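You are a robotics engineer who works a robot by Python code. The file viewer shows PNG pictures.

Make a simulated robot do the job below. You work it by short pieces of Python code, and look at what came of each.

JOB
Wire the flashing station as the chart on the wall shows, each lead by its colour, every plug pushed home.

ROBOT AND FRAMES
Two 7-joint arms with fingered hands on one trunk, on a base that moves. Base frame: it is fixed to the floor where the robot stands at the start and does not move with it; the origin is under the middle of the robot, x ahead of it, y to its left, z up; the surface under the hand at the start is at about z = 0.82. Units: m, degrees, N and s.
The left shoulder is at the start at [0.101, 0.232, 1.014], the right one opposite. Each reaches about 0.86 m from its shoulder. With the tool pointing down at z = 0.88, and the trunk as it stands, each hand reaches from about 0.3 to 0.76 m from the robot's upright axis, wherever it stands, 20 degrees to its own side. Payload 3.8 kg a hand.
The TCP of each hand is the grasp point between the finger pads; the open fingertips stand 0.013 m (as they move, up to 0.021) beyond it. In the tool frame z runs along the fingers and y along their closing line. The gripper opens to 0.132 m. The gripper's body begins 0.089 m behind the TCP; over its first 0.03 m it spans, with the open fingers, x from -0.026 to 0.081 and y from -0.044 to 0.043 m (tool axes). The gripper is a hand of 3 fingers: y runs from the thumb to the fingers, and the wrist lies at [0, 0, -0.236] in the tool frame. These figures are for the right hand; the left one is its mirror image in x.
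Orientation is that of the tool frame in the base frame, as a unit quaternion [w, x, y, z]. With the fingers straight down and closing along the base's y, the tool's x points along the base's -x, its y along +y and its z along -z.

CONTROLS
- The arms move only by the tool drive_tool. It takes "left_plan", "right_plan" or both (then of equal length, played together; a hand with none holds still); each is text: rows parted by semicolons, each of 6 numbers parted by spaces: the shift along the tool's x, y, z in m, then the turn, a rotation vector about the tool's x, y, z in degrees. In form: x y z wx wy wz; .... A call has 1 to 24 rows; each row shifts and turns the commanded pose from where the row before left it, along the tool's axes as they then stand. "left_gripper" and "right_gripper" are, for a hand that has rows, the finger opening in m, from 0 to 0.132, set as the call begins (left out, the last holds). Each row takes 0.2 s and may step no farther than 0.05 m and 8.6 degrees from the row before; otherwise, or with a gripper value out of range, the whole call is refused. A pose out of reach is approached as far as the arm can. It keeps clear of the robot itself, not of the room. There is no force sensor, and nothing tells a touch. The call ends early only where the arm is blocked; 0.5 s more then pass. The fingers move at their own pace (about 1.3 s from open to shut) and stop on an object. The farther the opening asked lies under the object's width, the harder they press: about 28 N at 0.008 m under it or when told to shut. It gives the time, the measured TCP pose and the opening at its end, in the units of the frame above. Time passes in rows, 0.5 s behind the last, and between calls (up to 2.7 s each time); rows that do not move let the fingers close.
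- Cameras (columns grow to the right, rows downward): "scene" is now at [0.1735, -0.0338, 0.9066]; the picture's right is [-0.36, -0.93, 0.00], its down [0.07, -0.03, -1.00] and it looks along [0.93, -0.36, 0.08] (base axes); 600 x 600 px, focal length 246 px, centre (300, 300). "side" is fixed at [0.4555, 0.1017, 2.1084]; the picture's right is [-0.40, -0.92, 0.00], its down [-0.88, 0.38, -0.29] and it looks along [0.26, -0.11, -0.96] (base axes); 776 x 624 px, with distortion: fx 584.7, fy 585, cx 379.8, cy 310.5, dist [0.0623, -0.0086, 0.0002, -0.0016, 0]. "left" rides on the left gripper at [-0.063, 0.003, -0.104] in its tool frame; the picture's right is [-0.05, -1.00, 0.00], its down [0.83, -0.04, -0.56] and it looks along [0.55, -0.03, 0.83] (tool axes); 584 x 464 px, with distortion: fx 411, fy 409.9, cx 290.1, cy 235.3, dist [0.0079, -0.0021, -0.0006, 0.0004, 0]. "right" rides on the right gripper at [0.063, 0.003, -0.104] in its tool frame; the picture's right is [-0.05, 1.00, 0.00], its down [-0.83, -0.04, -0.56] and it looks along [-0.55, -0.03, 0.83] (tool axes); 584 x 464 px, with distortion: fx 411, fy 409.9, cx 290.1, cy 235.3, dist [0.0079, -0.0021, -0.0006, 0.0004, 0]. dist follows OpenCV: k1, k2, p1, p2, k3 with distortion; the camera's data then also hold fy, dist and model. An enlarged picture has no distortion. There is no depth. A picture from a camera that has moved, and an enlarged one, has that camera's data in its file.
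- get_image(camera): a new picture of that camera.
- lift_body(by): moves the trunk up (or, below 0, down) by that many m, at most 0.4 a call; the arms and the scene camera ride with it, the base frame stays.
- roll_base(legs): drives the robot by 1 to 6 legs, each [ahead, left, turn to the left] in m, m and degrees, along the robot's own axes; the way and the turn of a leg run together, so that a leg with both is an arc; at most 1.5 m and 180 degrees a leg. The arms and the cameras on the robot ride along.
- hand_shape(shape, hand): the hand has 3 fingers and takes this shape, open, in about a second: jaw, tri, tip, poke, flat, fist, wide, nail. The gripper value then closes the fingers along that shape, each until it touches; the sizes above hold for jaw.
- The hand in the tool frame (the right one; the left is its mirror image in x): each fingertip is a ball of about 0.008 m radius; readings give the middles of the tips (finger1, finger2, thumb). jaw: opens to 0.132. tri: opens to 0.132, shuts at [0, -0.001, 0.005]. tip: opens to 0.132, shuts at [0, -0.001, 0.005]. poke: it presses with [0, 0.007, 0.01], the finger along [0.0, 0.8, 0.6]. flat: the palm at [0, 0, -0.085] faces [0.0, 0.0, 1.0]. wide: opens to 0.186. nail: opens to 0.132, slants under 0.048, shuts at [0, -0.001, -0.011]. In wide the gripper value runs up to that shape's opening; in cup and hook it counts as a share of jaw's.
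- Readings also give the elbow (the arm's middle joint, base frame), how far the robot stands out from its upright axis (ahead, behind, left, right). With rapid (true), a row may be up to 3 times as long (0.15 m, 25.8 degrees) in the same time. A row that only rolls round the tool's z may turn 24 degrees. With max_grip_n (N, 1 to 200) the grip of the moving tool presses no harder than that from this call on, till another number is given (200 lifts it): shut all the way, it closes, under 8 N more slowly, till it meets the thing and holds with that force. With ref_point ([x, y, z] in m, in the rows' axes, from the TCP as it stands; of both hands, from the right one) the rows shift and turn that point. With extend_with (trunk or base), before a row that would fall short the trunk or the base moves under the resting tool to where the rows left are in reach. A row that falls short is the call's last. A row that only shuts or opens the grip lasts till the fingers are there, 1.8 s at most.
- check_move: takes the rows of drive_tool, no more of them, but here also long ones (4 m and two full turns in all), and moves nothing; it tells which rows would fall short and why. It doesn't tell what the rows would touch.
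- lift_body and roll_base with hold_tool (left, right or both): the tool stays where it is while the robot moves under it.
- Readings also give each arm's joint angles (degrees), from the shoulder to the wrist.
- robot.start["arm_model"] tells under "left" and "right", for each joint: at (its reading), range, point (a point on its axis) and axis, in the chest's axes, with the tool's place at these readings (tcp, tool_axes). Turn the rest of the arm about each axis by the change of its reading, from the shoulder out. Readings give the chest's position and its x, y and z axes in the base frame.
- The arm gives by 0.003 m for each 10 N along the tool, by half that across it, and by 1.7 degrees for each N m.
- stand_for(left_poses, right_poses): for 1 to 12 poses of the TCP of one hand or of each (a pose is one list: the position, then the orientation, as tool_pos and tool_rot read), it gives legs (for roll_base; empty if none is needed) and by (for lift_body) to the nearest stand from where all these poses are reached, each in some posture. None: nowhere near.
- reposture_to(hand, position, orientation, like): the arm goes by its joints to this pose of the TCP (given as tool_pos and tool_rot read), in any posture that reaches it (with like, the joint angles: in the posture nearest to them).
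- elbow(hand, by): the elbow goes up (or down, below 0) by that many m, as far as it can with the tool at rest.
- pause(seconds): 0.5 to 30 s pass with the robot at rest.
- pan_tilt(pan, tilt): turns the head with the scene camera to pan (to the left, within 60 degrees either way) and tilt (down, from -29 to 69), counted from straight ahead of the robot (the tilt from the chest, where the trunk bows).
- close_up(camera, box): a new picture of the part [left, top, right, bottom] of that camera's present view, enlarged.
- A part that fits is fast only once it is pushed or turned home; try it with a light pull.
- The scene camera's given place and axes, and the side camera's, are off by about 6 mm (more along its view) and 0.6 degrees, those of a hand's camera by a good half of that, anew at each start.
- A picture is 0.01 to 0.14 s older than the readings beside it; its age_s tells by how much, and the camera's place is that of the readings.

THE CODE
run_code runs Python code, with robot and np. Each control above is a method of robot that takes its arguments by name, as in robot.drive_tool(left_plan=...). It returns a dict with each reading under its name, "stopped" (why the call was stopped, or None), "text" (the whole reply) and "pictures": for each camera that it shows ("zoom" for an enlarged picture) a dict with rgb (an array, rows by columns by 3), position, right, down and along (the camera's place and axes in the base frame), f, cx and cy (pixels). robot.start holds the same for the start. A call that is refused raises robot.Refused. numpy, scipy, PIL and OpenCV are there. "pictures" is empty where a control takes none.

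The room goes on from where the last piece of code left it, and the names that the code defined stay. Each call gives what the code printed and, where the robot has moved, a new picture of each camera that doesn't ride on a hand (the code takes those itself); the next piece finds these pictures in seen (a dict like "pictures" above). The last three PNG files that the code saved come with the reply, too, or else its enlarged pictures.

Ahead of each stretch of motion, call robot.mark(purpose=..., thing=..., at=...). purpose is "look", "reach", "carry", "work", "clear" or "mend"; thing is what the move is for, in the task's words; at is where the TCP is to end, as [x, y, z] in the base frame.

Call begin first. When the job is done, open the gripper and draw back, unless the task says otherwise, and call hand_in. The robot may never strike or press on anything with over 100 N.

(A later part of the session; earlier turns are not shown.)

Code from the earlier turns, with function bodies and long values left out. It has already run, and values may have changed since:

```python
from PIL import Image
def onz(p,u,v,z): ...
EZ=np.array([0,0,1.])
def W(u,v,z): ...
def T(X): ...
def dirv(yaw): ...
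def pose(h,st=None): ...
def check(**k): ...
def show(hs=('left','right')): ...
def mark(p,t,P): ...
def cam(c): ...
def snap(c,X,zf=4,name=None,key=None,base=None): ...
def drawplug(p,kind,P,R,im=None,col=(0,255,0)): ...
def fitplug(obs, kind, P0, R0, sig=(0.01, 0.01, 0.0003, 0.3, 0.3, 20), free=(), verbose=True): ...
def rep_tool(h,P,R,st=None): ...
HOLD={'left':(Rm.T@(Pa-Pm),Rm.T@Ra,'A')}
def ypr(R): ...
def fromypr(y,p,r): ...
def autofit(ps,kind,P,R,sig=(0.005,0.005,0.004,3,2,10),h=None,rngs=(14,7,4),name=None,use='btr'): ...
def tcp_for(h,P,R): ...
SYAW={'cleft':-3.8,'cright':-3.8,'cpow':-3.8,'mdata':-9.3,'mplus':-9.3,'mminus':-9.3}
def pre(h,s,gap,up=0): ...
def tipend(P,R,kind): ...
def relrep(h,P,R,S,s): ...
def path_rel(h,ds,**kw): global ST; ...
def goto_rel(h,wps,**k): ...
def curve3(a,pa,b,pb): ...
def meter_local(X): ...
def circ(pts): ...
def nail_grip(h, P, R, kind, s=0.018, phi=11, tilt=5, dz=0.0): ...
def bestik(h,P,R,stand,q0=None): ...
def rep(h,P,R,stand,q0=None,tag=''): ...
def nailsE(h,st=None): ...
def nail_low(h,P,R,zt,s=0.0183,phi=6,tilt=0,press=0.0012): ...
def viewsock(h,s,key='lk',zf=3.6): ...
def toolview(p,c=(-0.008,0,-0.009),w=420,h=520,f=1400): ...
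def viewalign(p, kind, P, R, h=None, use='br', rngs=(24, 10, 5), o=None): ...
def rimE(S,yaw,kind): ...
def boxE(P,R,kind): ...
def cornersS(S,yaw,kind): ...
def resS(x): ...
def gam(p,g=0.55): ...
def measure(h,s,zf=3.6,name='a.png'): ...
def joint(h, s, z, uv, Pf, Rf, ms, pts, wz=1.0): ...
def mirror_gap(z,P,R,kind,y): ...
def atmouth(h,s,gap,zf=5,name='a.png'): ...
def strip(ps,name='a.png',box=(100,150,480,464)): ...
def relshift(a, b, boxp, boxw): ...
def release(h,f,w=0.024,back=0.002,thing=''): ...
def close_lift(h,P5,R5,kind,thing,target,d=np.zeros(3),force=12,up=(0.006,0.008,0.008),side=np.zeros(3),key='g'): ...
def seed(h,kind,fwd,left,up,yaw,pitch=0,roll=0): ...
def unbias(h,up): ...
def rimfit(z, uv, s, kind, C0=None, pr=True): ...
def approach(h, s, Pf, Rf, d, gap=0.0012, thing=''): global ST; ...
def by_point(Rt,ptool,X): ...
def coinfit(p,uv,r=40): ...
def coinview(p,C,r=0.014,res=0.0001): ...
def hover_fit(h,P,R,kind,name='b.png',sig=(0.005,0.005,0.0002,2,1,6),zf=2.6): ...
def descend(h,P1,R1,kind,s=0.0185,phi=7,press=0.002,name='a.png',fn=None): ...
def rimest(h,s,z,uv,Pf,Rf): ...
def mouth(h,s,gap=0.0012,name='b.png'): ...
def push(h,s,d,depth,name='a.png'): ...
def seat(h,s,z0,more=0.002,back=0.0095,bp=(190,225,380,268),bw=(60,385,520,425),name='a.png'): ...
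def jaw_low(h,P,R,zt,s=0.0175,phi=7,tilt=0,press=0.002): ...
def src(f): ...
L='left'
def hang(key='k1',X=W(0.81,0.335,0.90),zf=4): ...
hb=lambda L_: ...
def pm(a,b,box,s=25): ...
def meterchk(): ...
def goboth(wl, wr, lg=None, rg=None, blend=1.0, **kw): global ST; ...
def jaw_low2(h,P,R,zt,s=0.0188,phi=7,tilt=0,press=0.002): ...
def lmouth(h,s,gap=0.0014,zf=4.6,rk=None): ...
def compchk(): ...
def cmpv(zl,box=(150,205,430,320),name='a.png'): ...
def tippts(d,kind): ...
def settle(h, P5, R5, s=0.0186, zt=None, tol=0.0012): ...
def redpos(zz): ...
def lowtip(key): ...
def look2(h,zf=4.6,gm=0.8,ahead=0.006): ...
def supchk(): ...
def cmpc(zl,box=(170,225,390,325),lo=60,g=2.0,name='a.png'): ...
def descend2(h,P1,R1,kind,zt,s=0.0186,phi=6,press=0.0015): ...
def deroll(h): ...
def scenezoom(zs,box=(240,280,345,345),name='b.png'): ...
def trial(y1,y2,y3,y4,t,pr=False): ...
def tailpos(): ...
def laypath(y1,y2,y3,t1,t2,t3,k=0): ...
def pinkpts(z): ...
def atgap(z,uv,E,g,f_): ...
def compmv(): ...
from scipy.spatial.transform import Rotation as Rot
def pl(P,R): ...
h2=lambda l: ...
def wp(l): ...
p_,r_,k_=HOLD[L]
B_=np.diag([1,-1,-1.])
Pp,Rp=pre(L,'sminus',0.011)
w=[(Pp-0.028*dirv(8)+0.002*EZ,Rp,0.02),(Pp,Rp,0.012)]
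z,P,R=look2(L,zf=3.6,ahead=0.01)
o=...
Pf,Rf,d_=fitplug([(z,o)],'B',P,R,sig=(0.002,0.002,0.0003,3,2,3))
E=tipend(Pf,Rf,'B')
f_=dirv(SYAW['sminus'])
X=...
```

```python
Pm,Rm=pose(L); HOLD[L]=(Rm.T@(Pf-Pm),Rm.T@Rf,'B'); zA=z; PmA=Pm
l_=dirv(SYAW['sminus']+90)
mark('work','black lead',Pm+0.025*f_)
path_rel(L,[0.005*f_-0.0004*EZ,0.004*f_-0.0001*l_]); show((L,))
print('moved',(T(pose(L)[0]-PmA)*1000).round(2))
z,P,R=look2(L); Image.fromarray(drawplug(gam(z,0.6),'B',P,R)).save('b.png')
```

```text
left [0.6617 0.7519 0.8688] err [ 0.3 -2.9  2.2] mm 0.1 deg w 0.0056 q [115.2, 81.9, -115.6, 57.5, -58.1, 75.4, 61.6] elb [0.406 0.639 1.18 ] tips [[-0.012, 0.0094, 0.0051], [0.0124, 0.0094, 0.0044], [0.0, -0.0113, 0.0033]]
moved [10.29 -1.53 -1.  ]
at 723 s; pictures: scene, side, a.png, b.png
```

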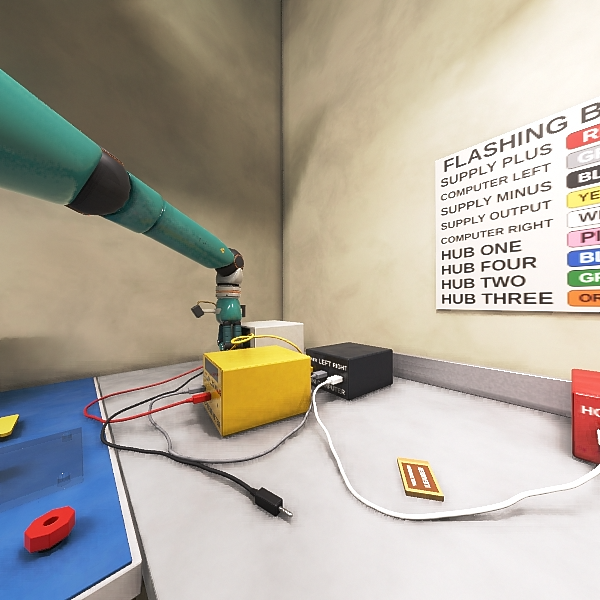

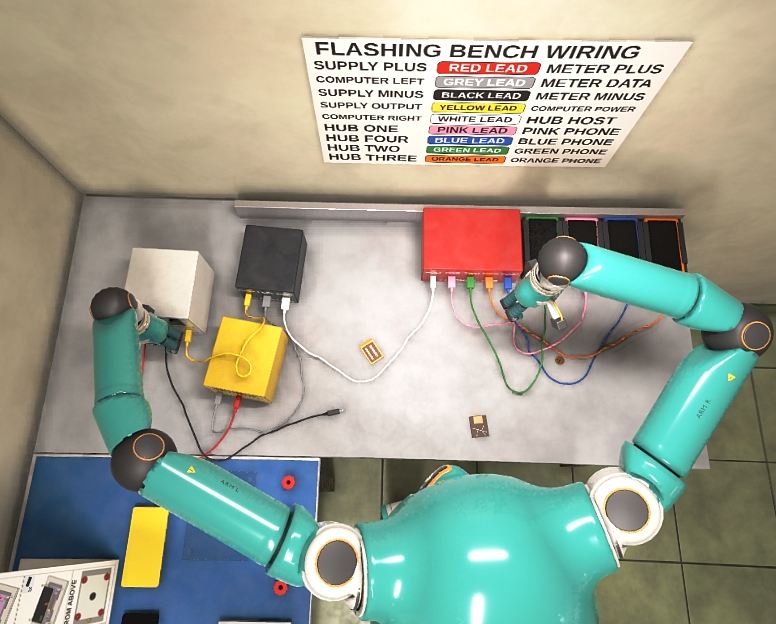

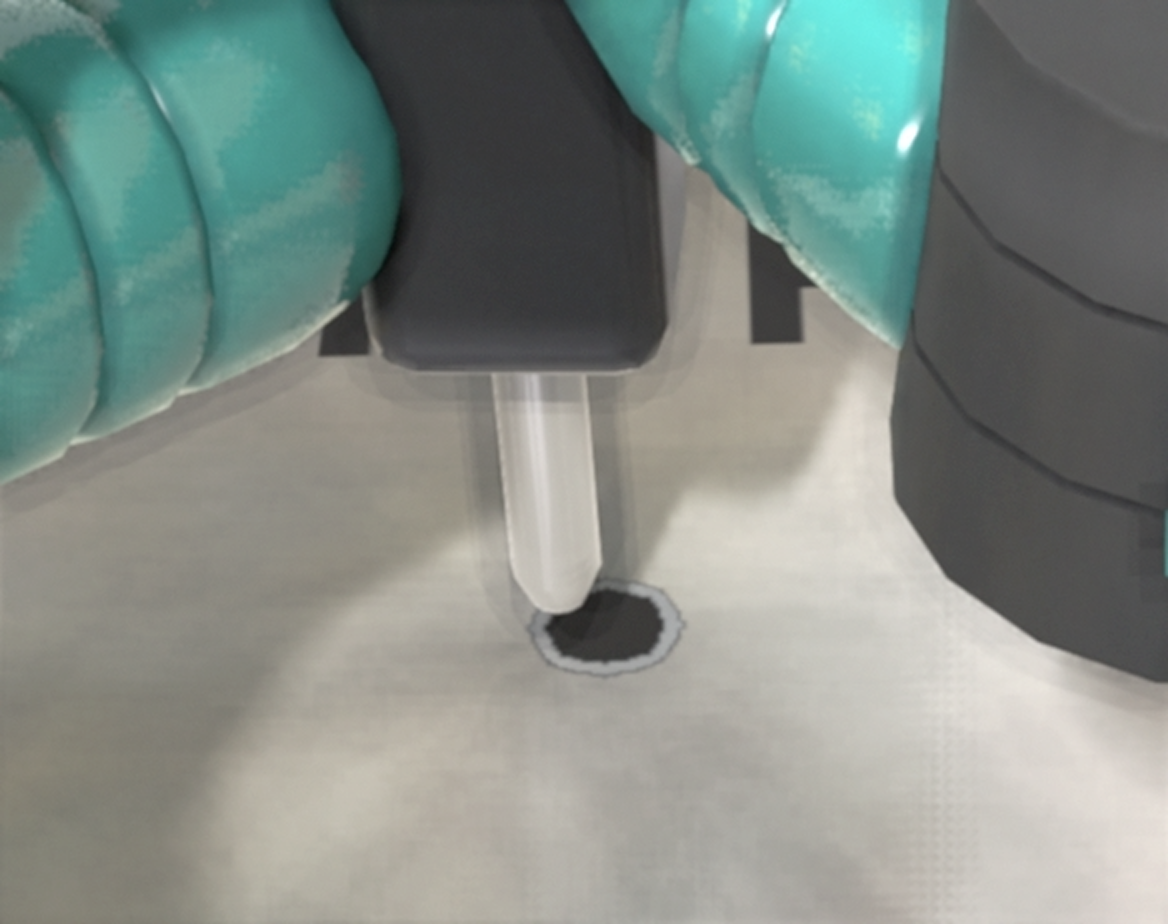

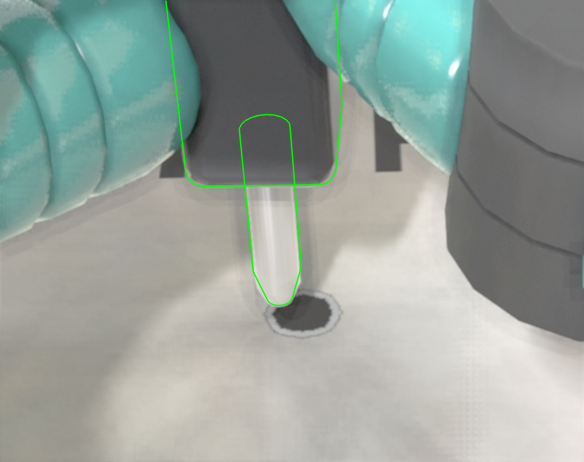

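```python
z,P,R=look2(L); Pb_=pose(L,z['st'])[0]
path_rel(L,[0.0017*l_+0.0004*EZ-0.0003*f_]); show((L,))
print('moved',(T(pose(L)[0]-Pb_)*1000).round(2))
z,P,R=look2(L)
```

```text
left [0.6617 0.7551 0.8681] err [ 0.5 -1.4  1.1] mm 0.1 deg w 0.0056 q [115.0, 81.7, -115.5, 56.8, -58.0, 75.6, 61.0] elb [0.406 0.64  1.178] tips [[-0.012, 0.0094, 0.0051], [0.0124, 0.0094, 0.0044], [0.0, -0.0113, 0.0033]]
moved [-0.04  3.18 -0.7 ]
at 723 s; pictures: scene, side, a.png
```

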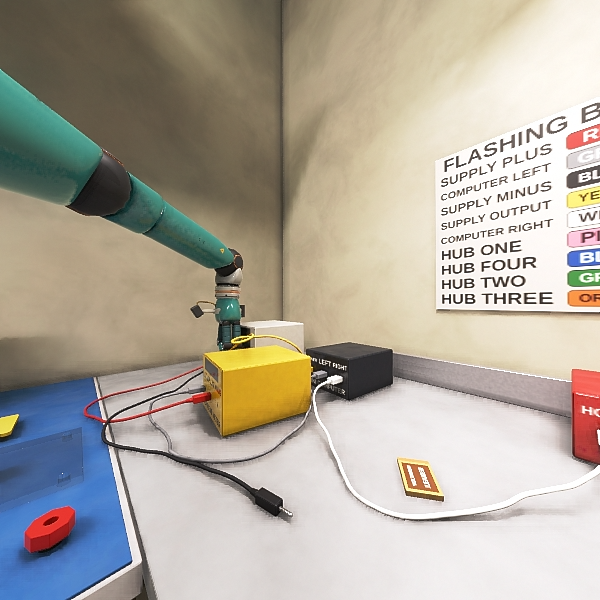

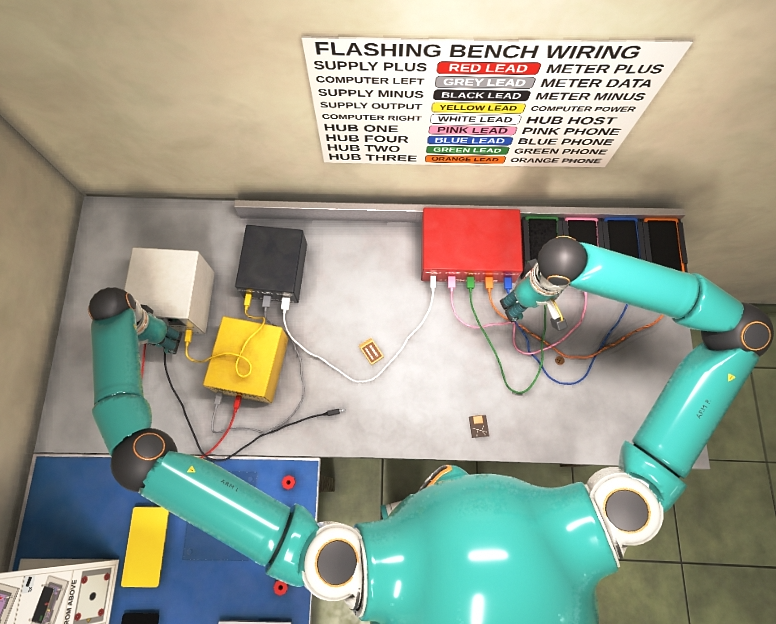

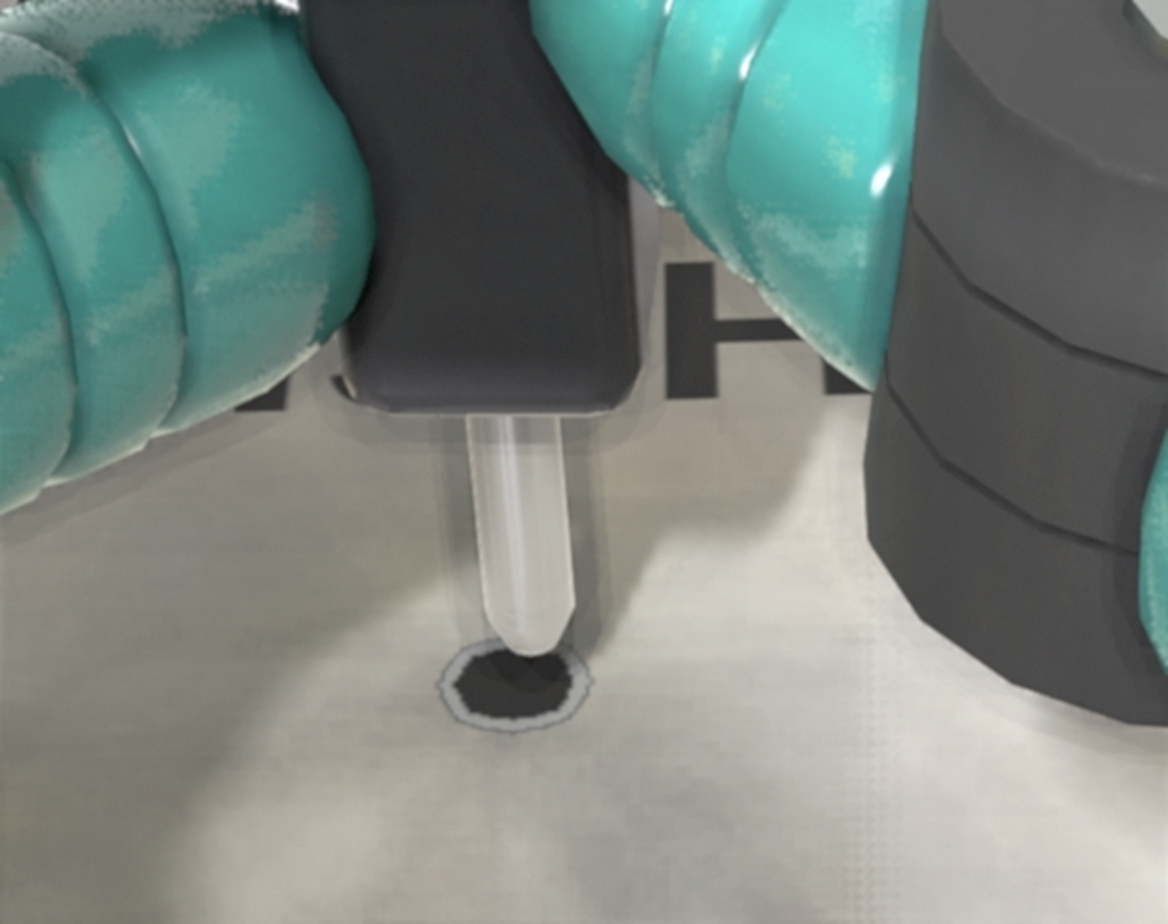

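```python
z,P,R=look2(L); ST=z['st']; show((L,))
print(z['st']['clock'])
E=tipend(P,R,'B'); print(T(E).round(4))
X=onz(z,515/2,684/2,0.861); print('z-plane',T(X).round(4)); d=relrep(L,P,R,X,'sminus')
```

```text
left [0.6617 0.7551 0.8681] err [ 0.5 -1.4  1.1] mm 0.1 deg w 0.0056 q [115.0, 81.7, -115.5, 56.8, -58.0, 75.6, 61.0] elb [0.406 0.64  1.178] tips [[-0.012, 0.0094, 0.0051], [0.0124, 0.0094, 0.0044], [0.0, -0.0113, 0.0033]]
723.3
[0.6954 0.7537 0.8598]
z-plane [0.6967 0.7529 0.861 ]
socket from tip: ahead/left/up mm [ 1.37 -0.76  1.17] plug yaw/pitch/roll [ 0.6 -1.6  2.6]
at 723 s; pictures: a.png
```

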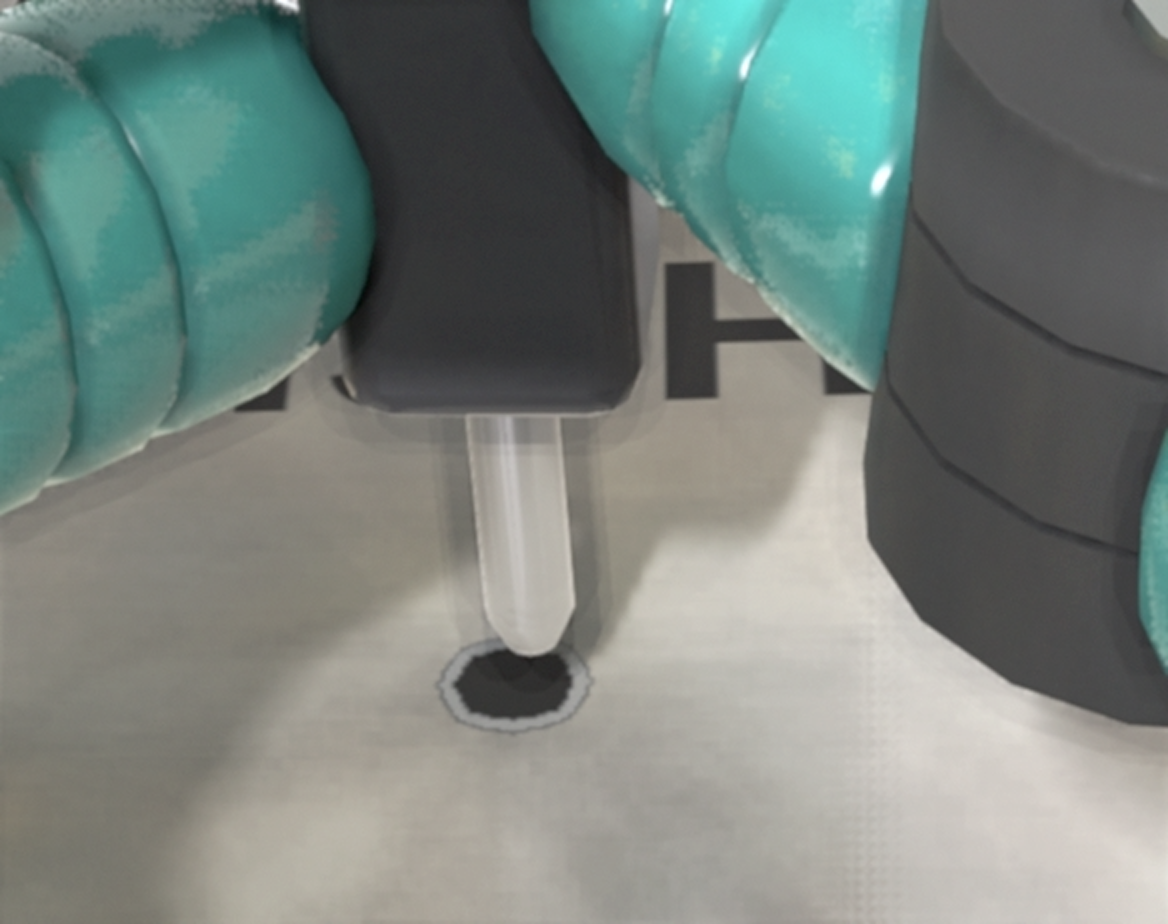

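```python
Pb_=pose(L)[0]
path_rel(L,[0.0012*EZ-0.0003*l_,0.002*f_,0.003*f_]); show((L,))
print('moved',(T(pose(L)[0]-Pb_)*1000).round(2))
z,P,R=look2(L)
```

```text
left [0.6646 0.7543 0.8693] err [-1.6 -1.8  1.1] mm 0.2 deg w 0.0052 q [114.8, 80.9, -115.3, 55.5, -57.7, 76.1, 60.7] elb [0.411 0.638 1.178] tips [[-0.012, 0.0094, 0.0051], [0.0124, 0.0094, 0.0044], [0.0, -0.0113, 0.0033]]
moved [ 2.88 -0.76  1.2 ]
at 724 s; pictures: scene, side, a.png
```

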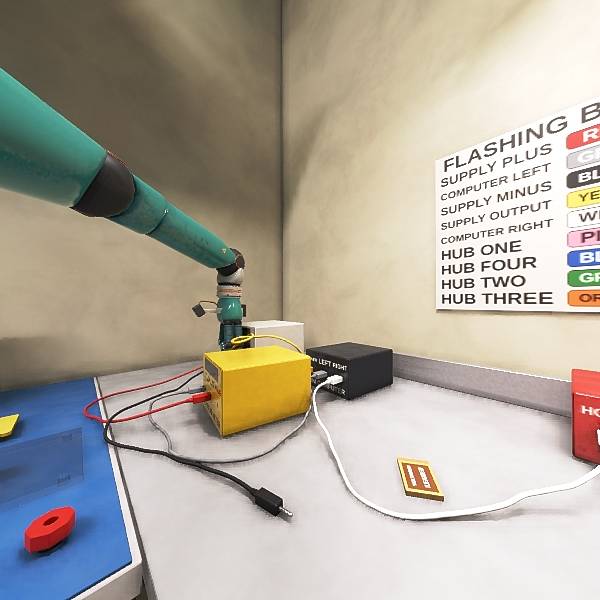

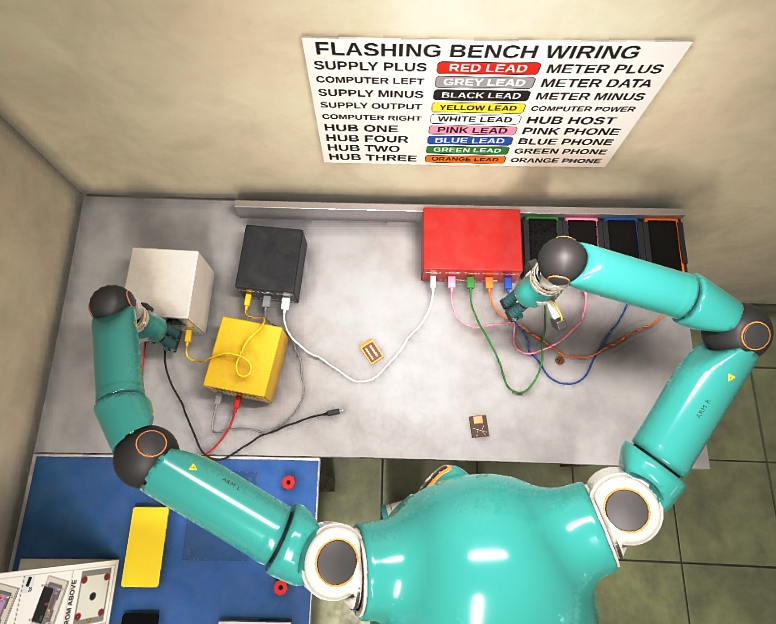

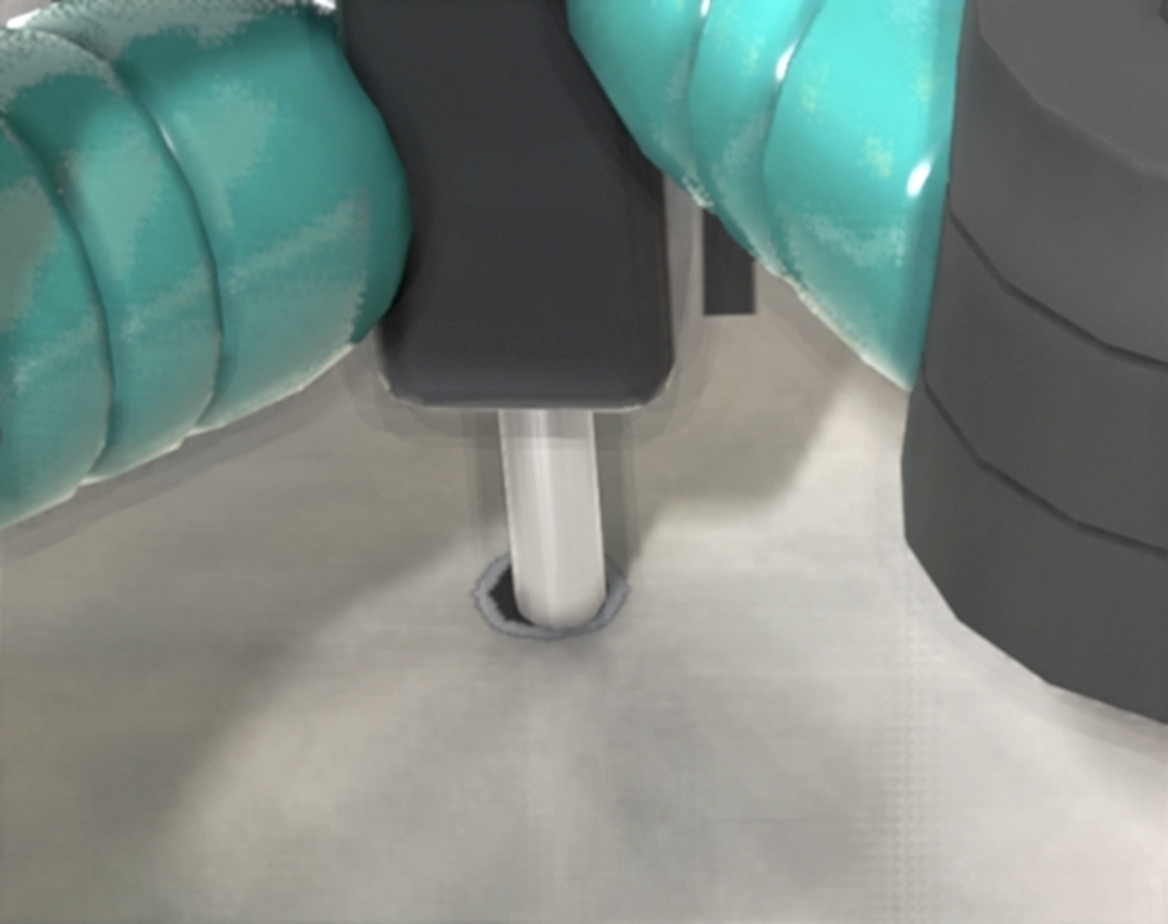

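```python
Pb_=pose(L)[0]; zs0=snap('side',W(0.72,0.75,0.9),5,key='sup0')
path_rel(L,[0.002*f_-0.0004*l_-0.0002*EZ,0.004*f_,0.004*f_,0.004*f_]); show((L,))
print('moved',(T(pose(L)[0]-Pb_)*1000).round(2))
z,P,R=look2(L,ahead=0.0); za,_=viewsock(L,'sminus','k1')
```

```text
left [0.6745 0.7553 0.87  ] err [-5.7  0.   2. ] mm 0.5 deg w 0.0054 q [113.4, 77.8, -114.5, 50.6, -56.6, 77.5, 59.2] elb [0.426 0.632 1.17 ] tips [[-0.012, 0.0094, 0.0051], [0.012, 0.0112, 0.0052], [0.0009, -0.01, 0.0029]]
moved [9.92 0.95 0.7 ]
at 726 s; pictures: scene, side, a.png
```

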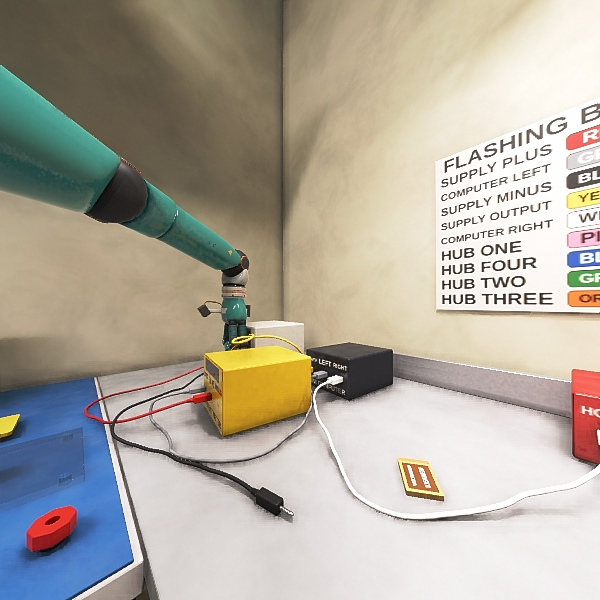

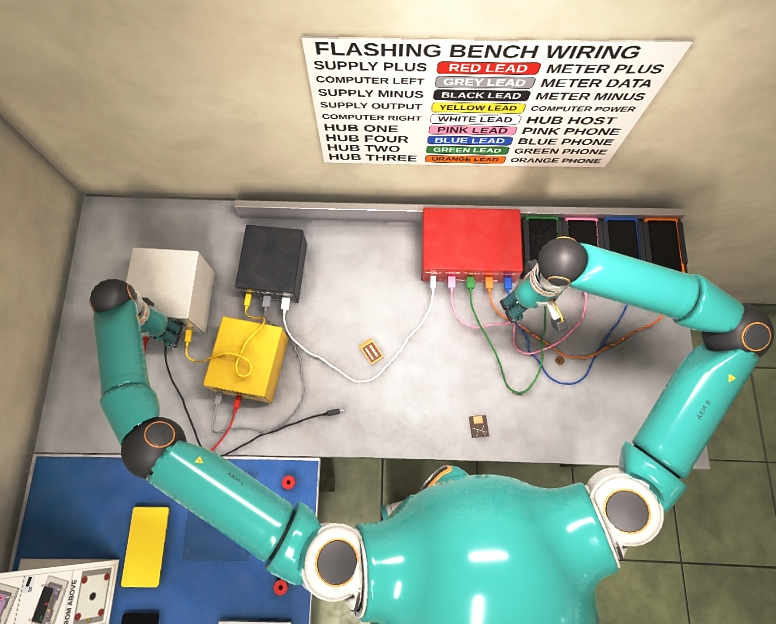

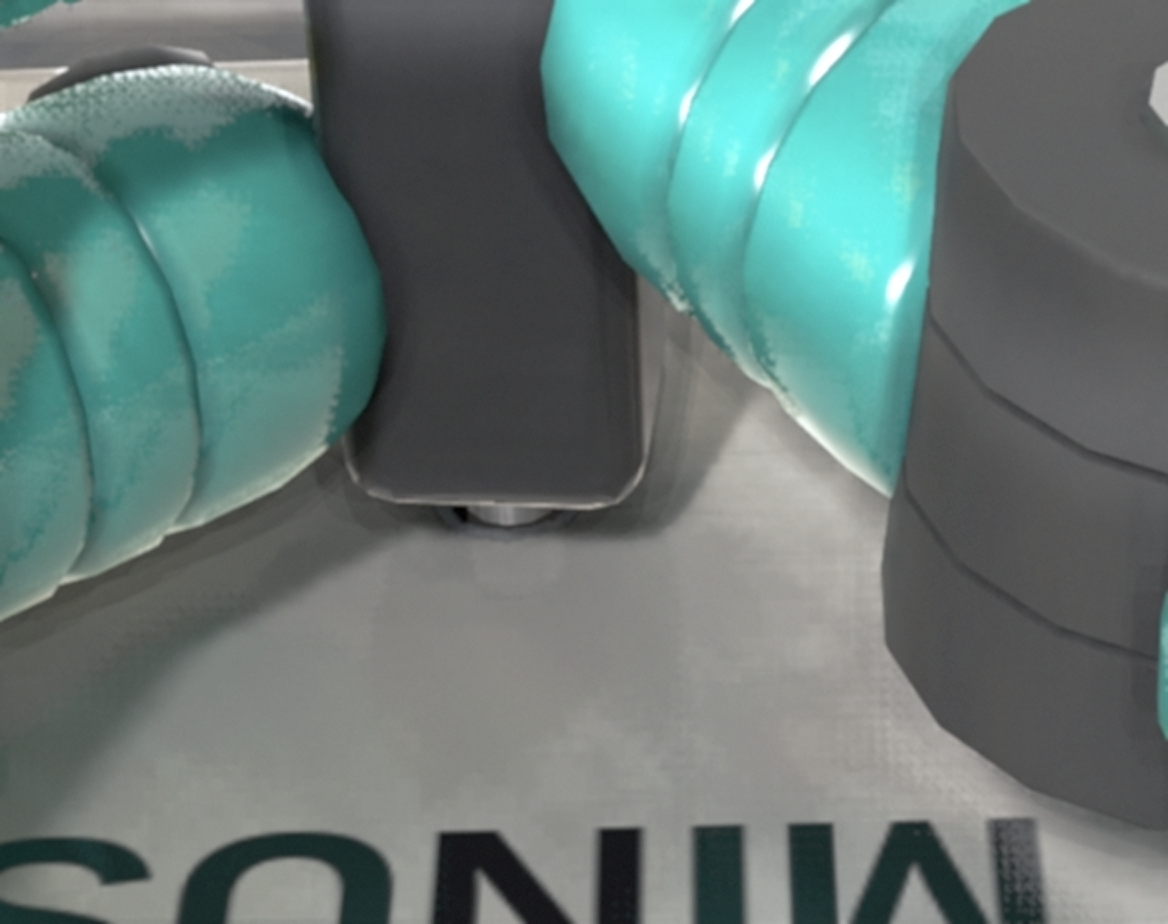

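```python
Pb_=pose(L)[0]
path_rel(L,[0.002*f_-0.0003*l_-0.0003*EZ,0.002*f_-0.0003*EZ]); show((L,))
print('moved',(T(pose(L)[0]-Pb_)*1000).round(2))
z,P,R=look2(L,ahead=0.0); zb,_=viewsock(L,'sminus','k2')
zs1=snap('side',W(0.72,0.75,0.9),5,key='sup1'); Image.fromarray(np.hstack([zs0['rgb'],zs1['rgb']])).save('b.png')
```

```text
left [0.6784 0.7541 0.8688] err [-5.7 -0.7  1.4] mm 0.3 deg w 0.0053 q [113.1, 77.3, -114.4, 50.0, -56.4, 77.4, 59.0] elb [0.429 0.632 1.167] tips [[-0.012, 0.0094, 0.0051], [0.012, 0.0112, 0.0052], [0.0009, -0.01, 0.0029]]
moved [ 3.95 -1.15 -1.2 ]
at 726 s; pictures: scene, side, a.png, b.png
```

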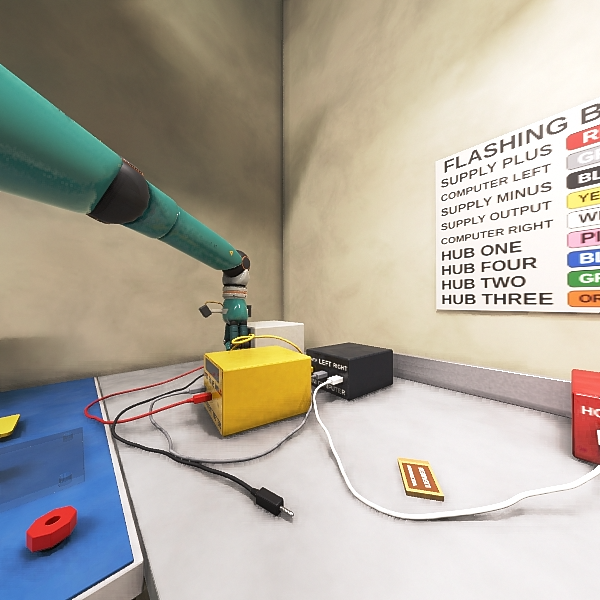

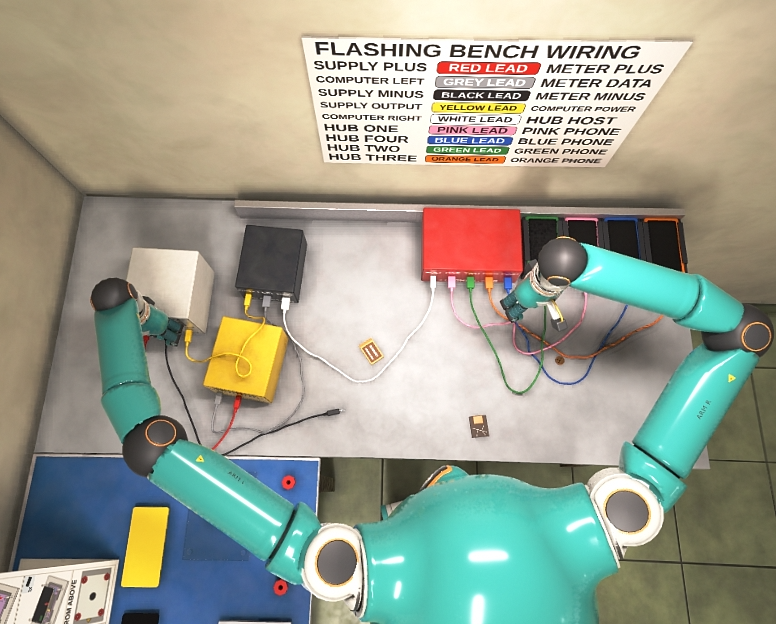

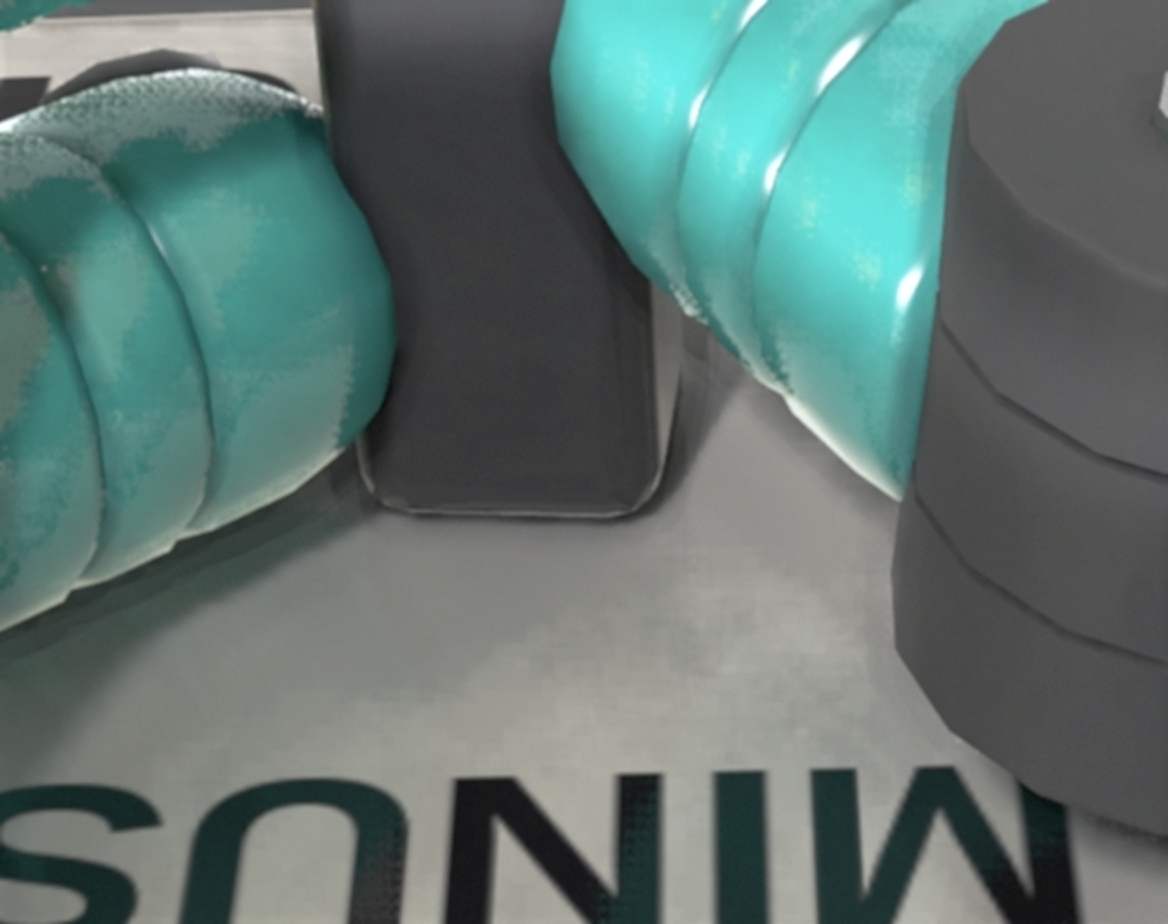

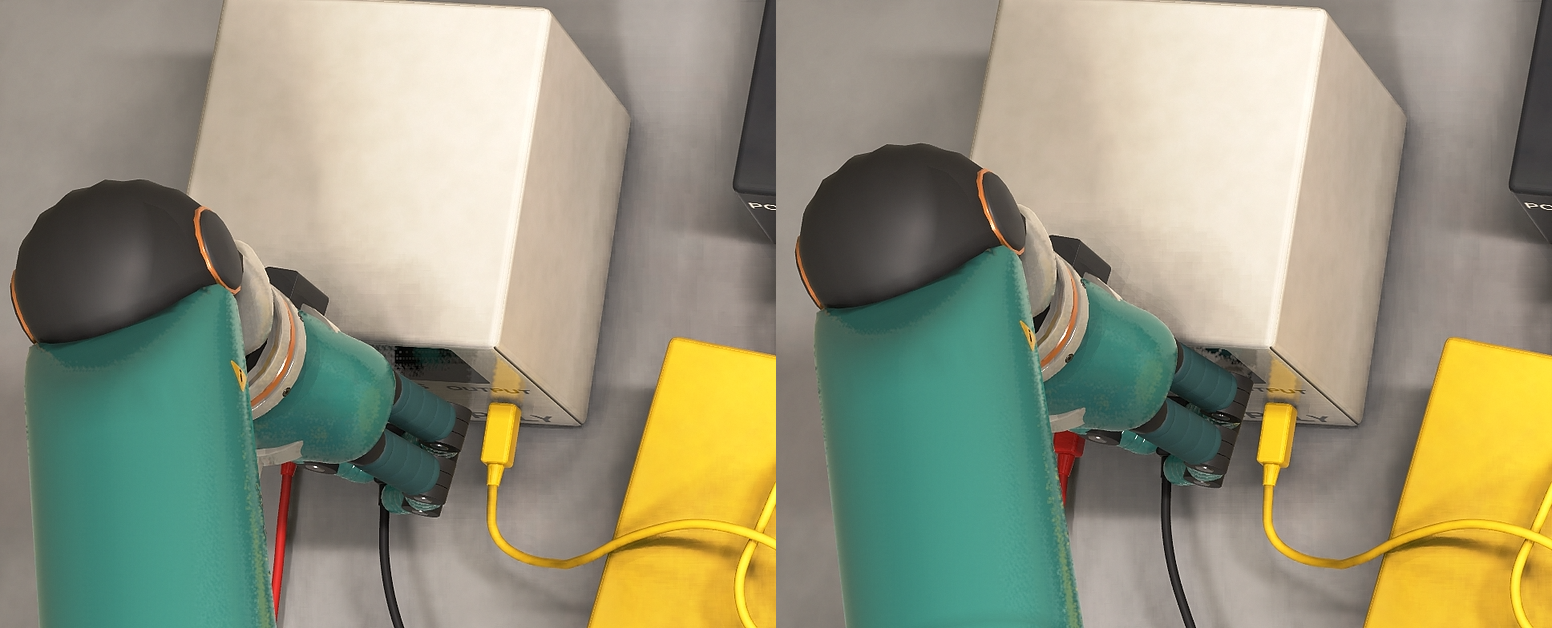

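```python
Pb_=pose(L)[0]
path_rel(L,[0.002*f_-0.0002*EZ]); show((L,))
print('moved',(T(pose(L)[0]-Pb_)*1000).round(2))
zc,_=viewsock(L,'sminus','k3')
cmpv([za,zb,zc],box=(150,215,430,360))
print(relshift(zb,zc,(240,230,330,262),(200,345,380,400)))
Image.fromarray(zc['rgb']).save('b.png')
```

```text
left [0.6786 0.7542 0.8688] err [-7.5 -0.6  1.6] mm 0.3 deg w 0.0053 q [112.9, 76.9, -114.3, 49.2, -56.3, 77.8, 58.7] elb [0.43  0.63  1.168] tips [[-0.012, 0.0094, 0.0051], [0.012, 0.0112, 0.0052], [0.0009, -0.01, 0.0029]]
moved [0.18 0.08 0.  ]
[(np.int64(-2), np.int64(0), 0.98), (np.int64(-2), np.int64(0), 0.99)]
at 727 s; pictures: scene, side, a.png, b.png
```

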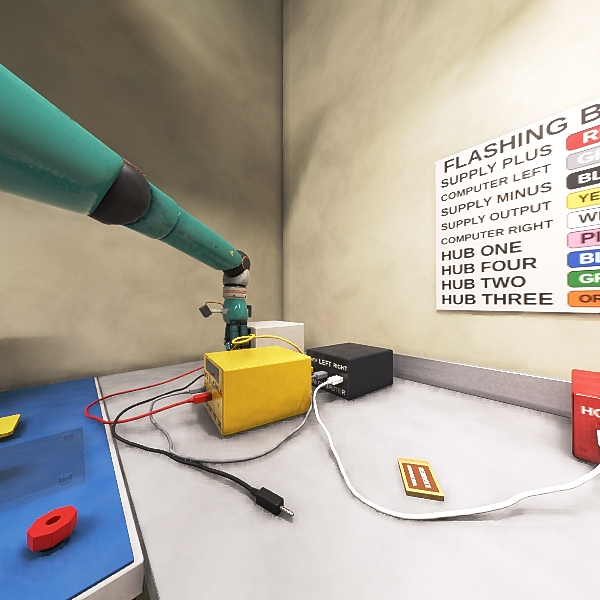

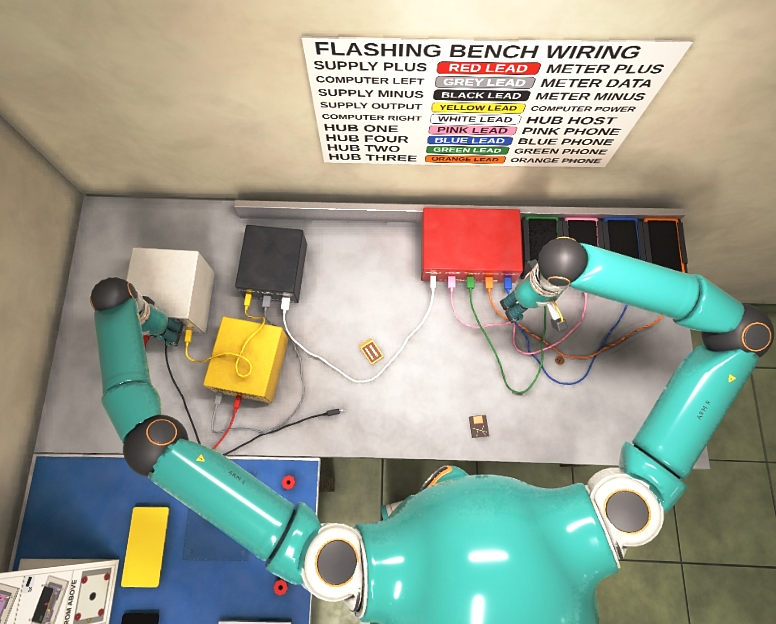

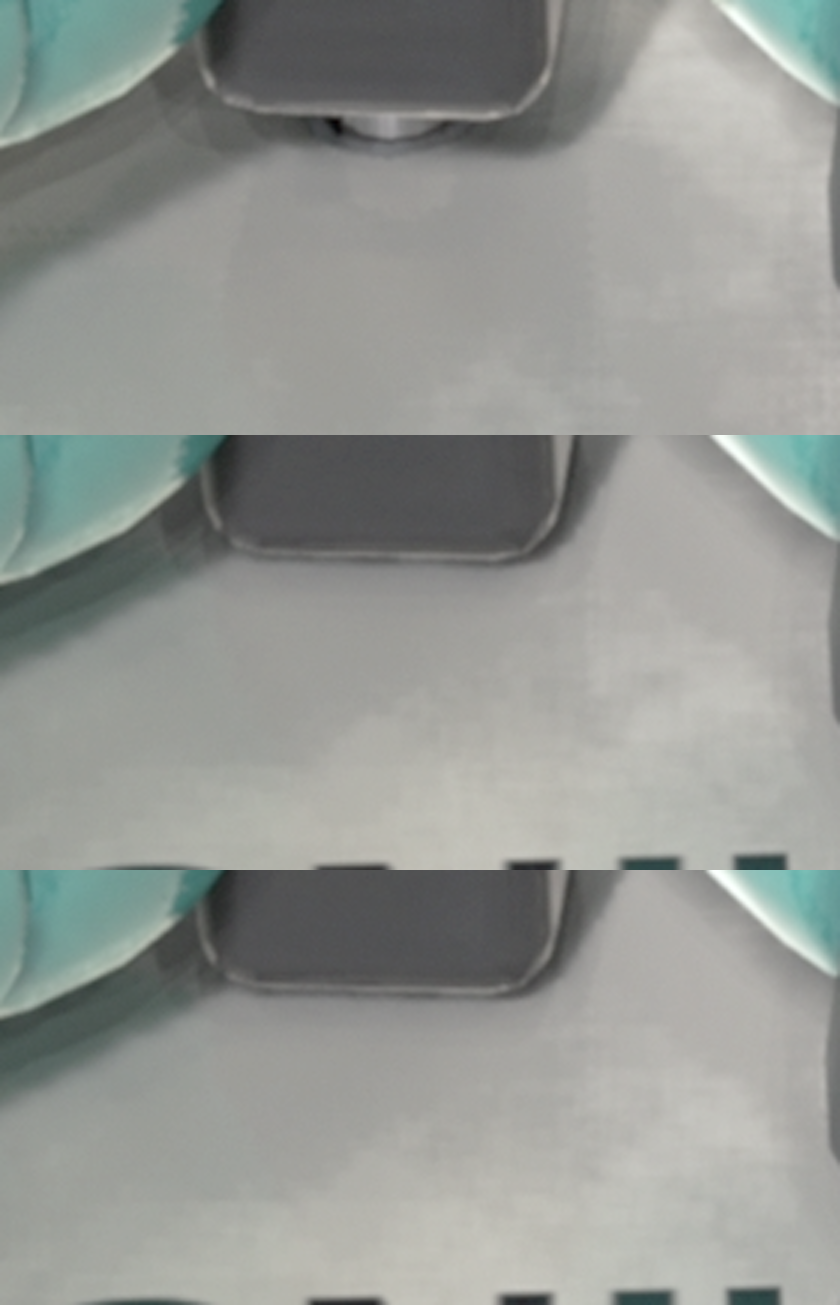

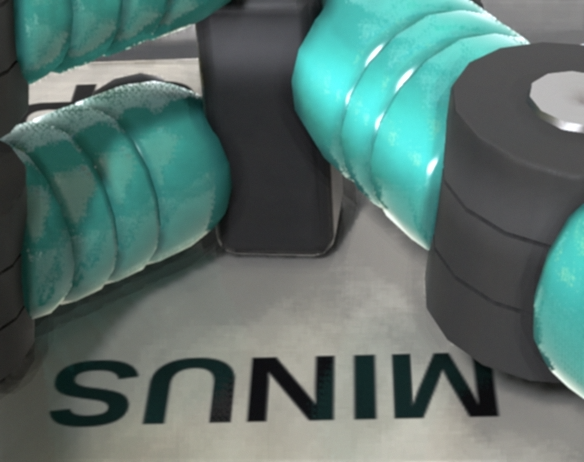

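```python
Pb_=pose(L)[0]
path_rel(L,[-0.004*f_+0.0004*EZ,-0.004*f_+0.0004*EZ,-0.0035*f_]); show((L,))
print('moved',(T(pose(L)[0]-Pb_)*1000).round(2))
zd,_=viewsock(L,'sminus','k4')
cmpv([zc,zd],box=(150,215,430,400))
print(relshift(zc,zd,(240,230,330,262),(200,345,380,400)))
```

```text
left [0.6764 0.7543 0.8699] err [ 1.7 -0.9  1.9] mm 0.2 deg w 0.0048 q [113.7, 78.6, -114.3, 52.0, -57.1, 76.9, 59.8] elb [0.422 0.633 1.169] tips [[-0.012, 0.0094, 0.0051], [0.0124, 0.0091, 0.0052], [-0.0008, -0.0109, 0.0042]]
moved [-2.24  0.07  1.1 ]
[(np.int64(8), np.int64(2), 0.95), (np.int64(12), np.int64(2), 0.99)]
at 728 s; pictures: scene, side, a.png
```

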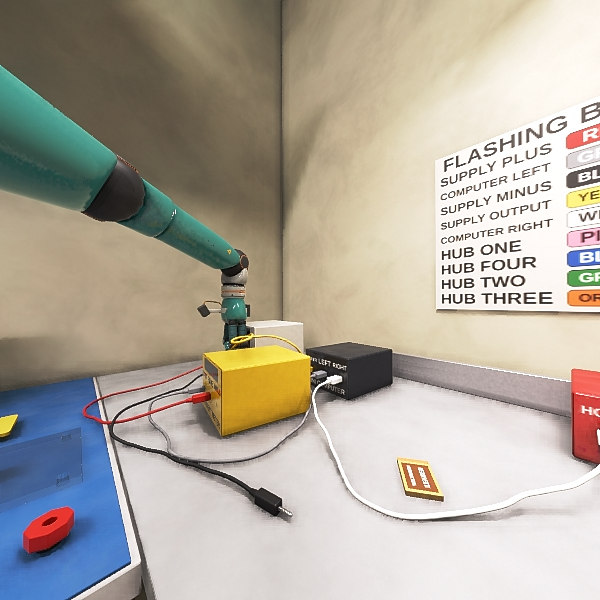

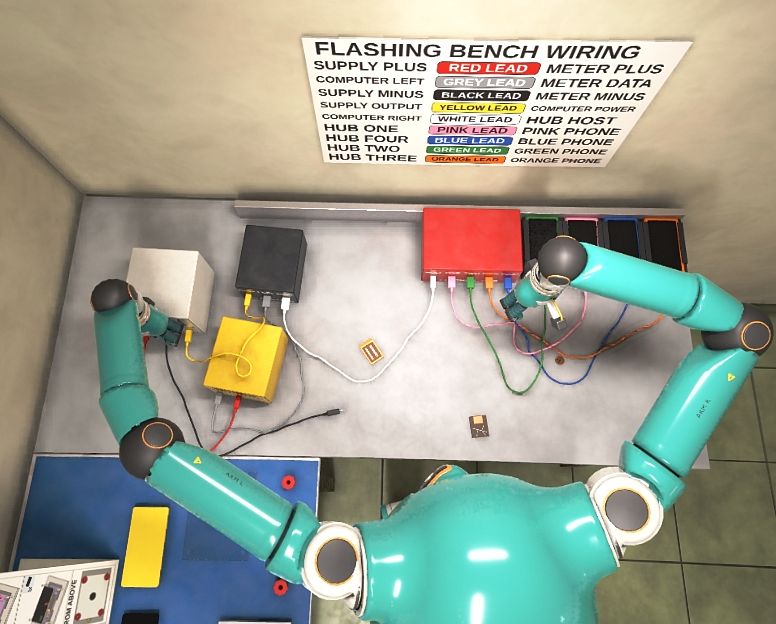

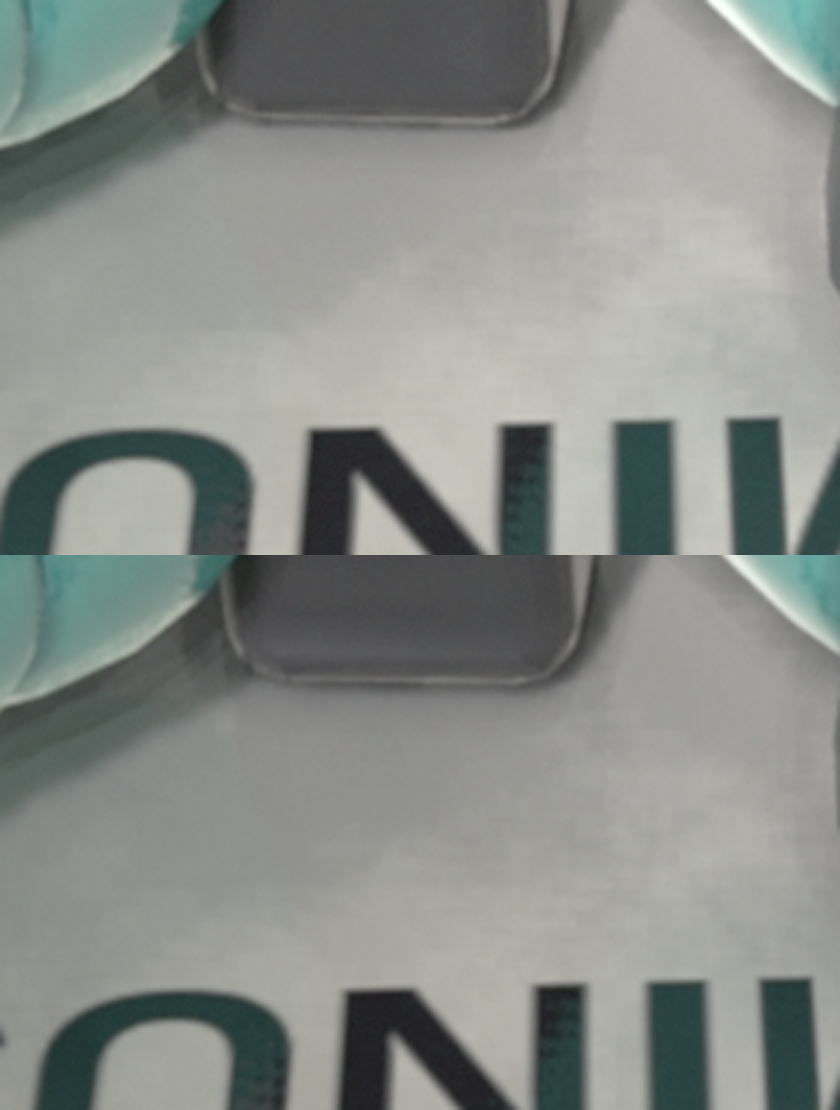

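```python
Pb_=pose(L)[0]
path_rel(L,[-0.0016*f_]); show((L,))
print('moved',(T(pose(L)[0]-Pb_)*1000).round(2))
ze,_=viewsock(L,'sminus','k5')
cmpv([zc,ze],box=(150,215,430,400))
print(relshift(zc,ze,(240,230,330,262),(200,345,380,400)))
zs2=snap('side',W(0.52,0.40,0.83),6,key='b2'); Image.fromarray(gam(zs2,0.7)['rgb']).save('b.png')
zs3=snap('scene',W(0.52,0.39,0.83),4,key='b2s'); Image.fromarray(gam(zs3,0.7)['rgb']).save('c.png')
```

```text
left [0.6758 0.7538 0.8692] err [ 2.7 -1.4  1.2] mm 0.3 deg w 0.0047 q [113.9, 78.9, -114.3, 52.6, -57.2, 76.7, 60.1] elb [0.419 0.632 1.171] tips [[-0.012, 0.0088, 0.0051], [0.0124, 0.0091, 0.0052], [-0.0008, -0.0109, 0.0042]]
moved [-0.64 -0.52 -0.7 ]
[(np.int64(6), np.int64(8), 0.88), (np.int64(17), np.int64(2), 0.99)]
at 728 s; pictures: scene, side, a.png, b.png, c.png
```

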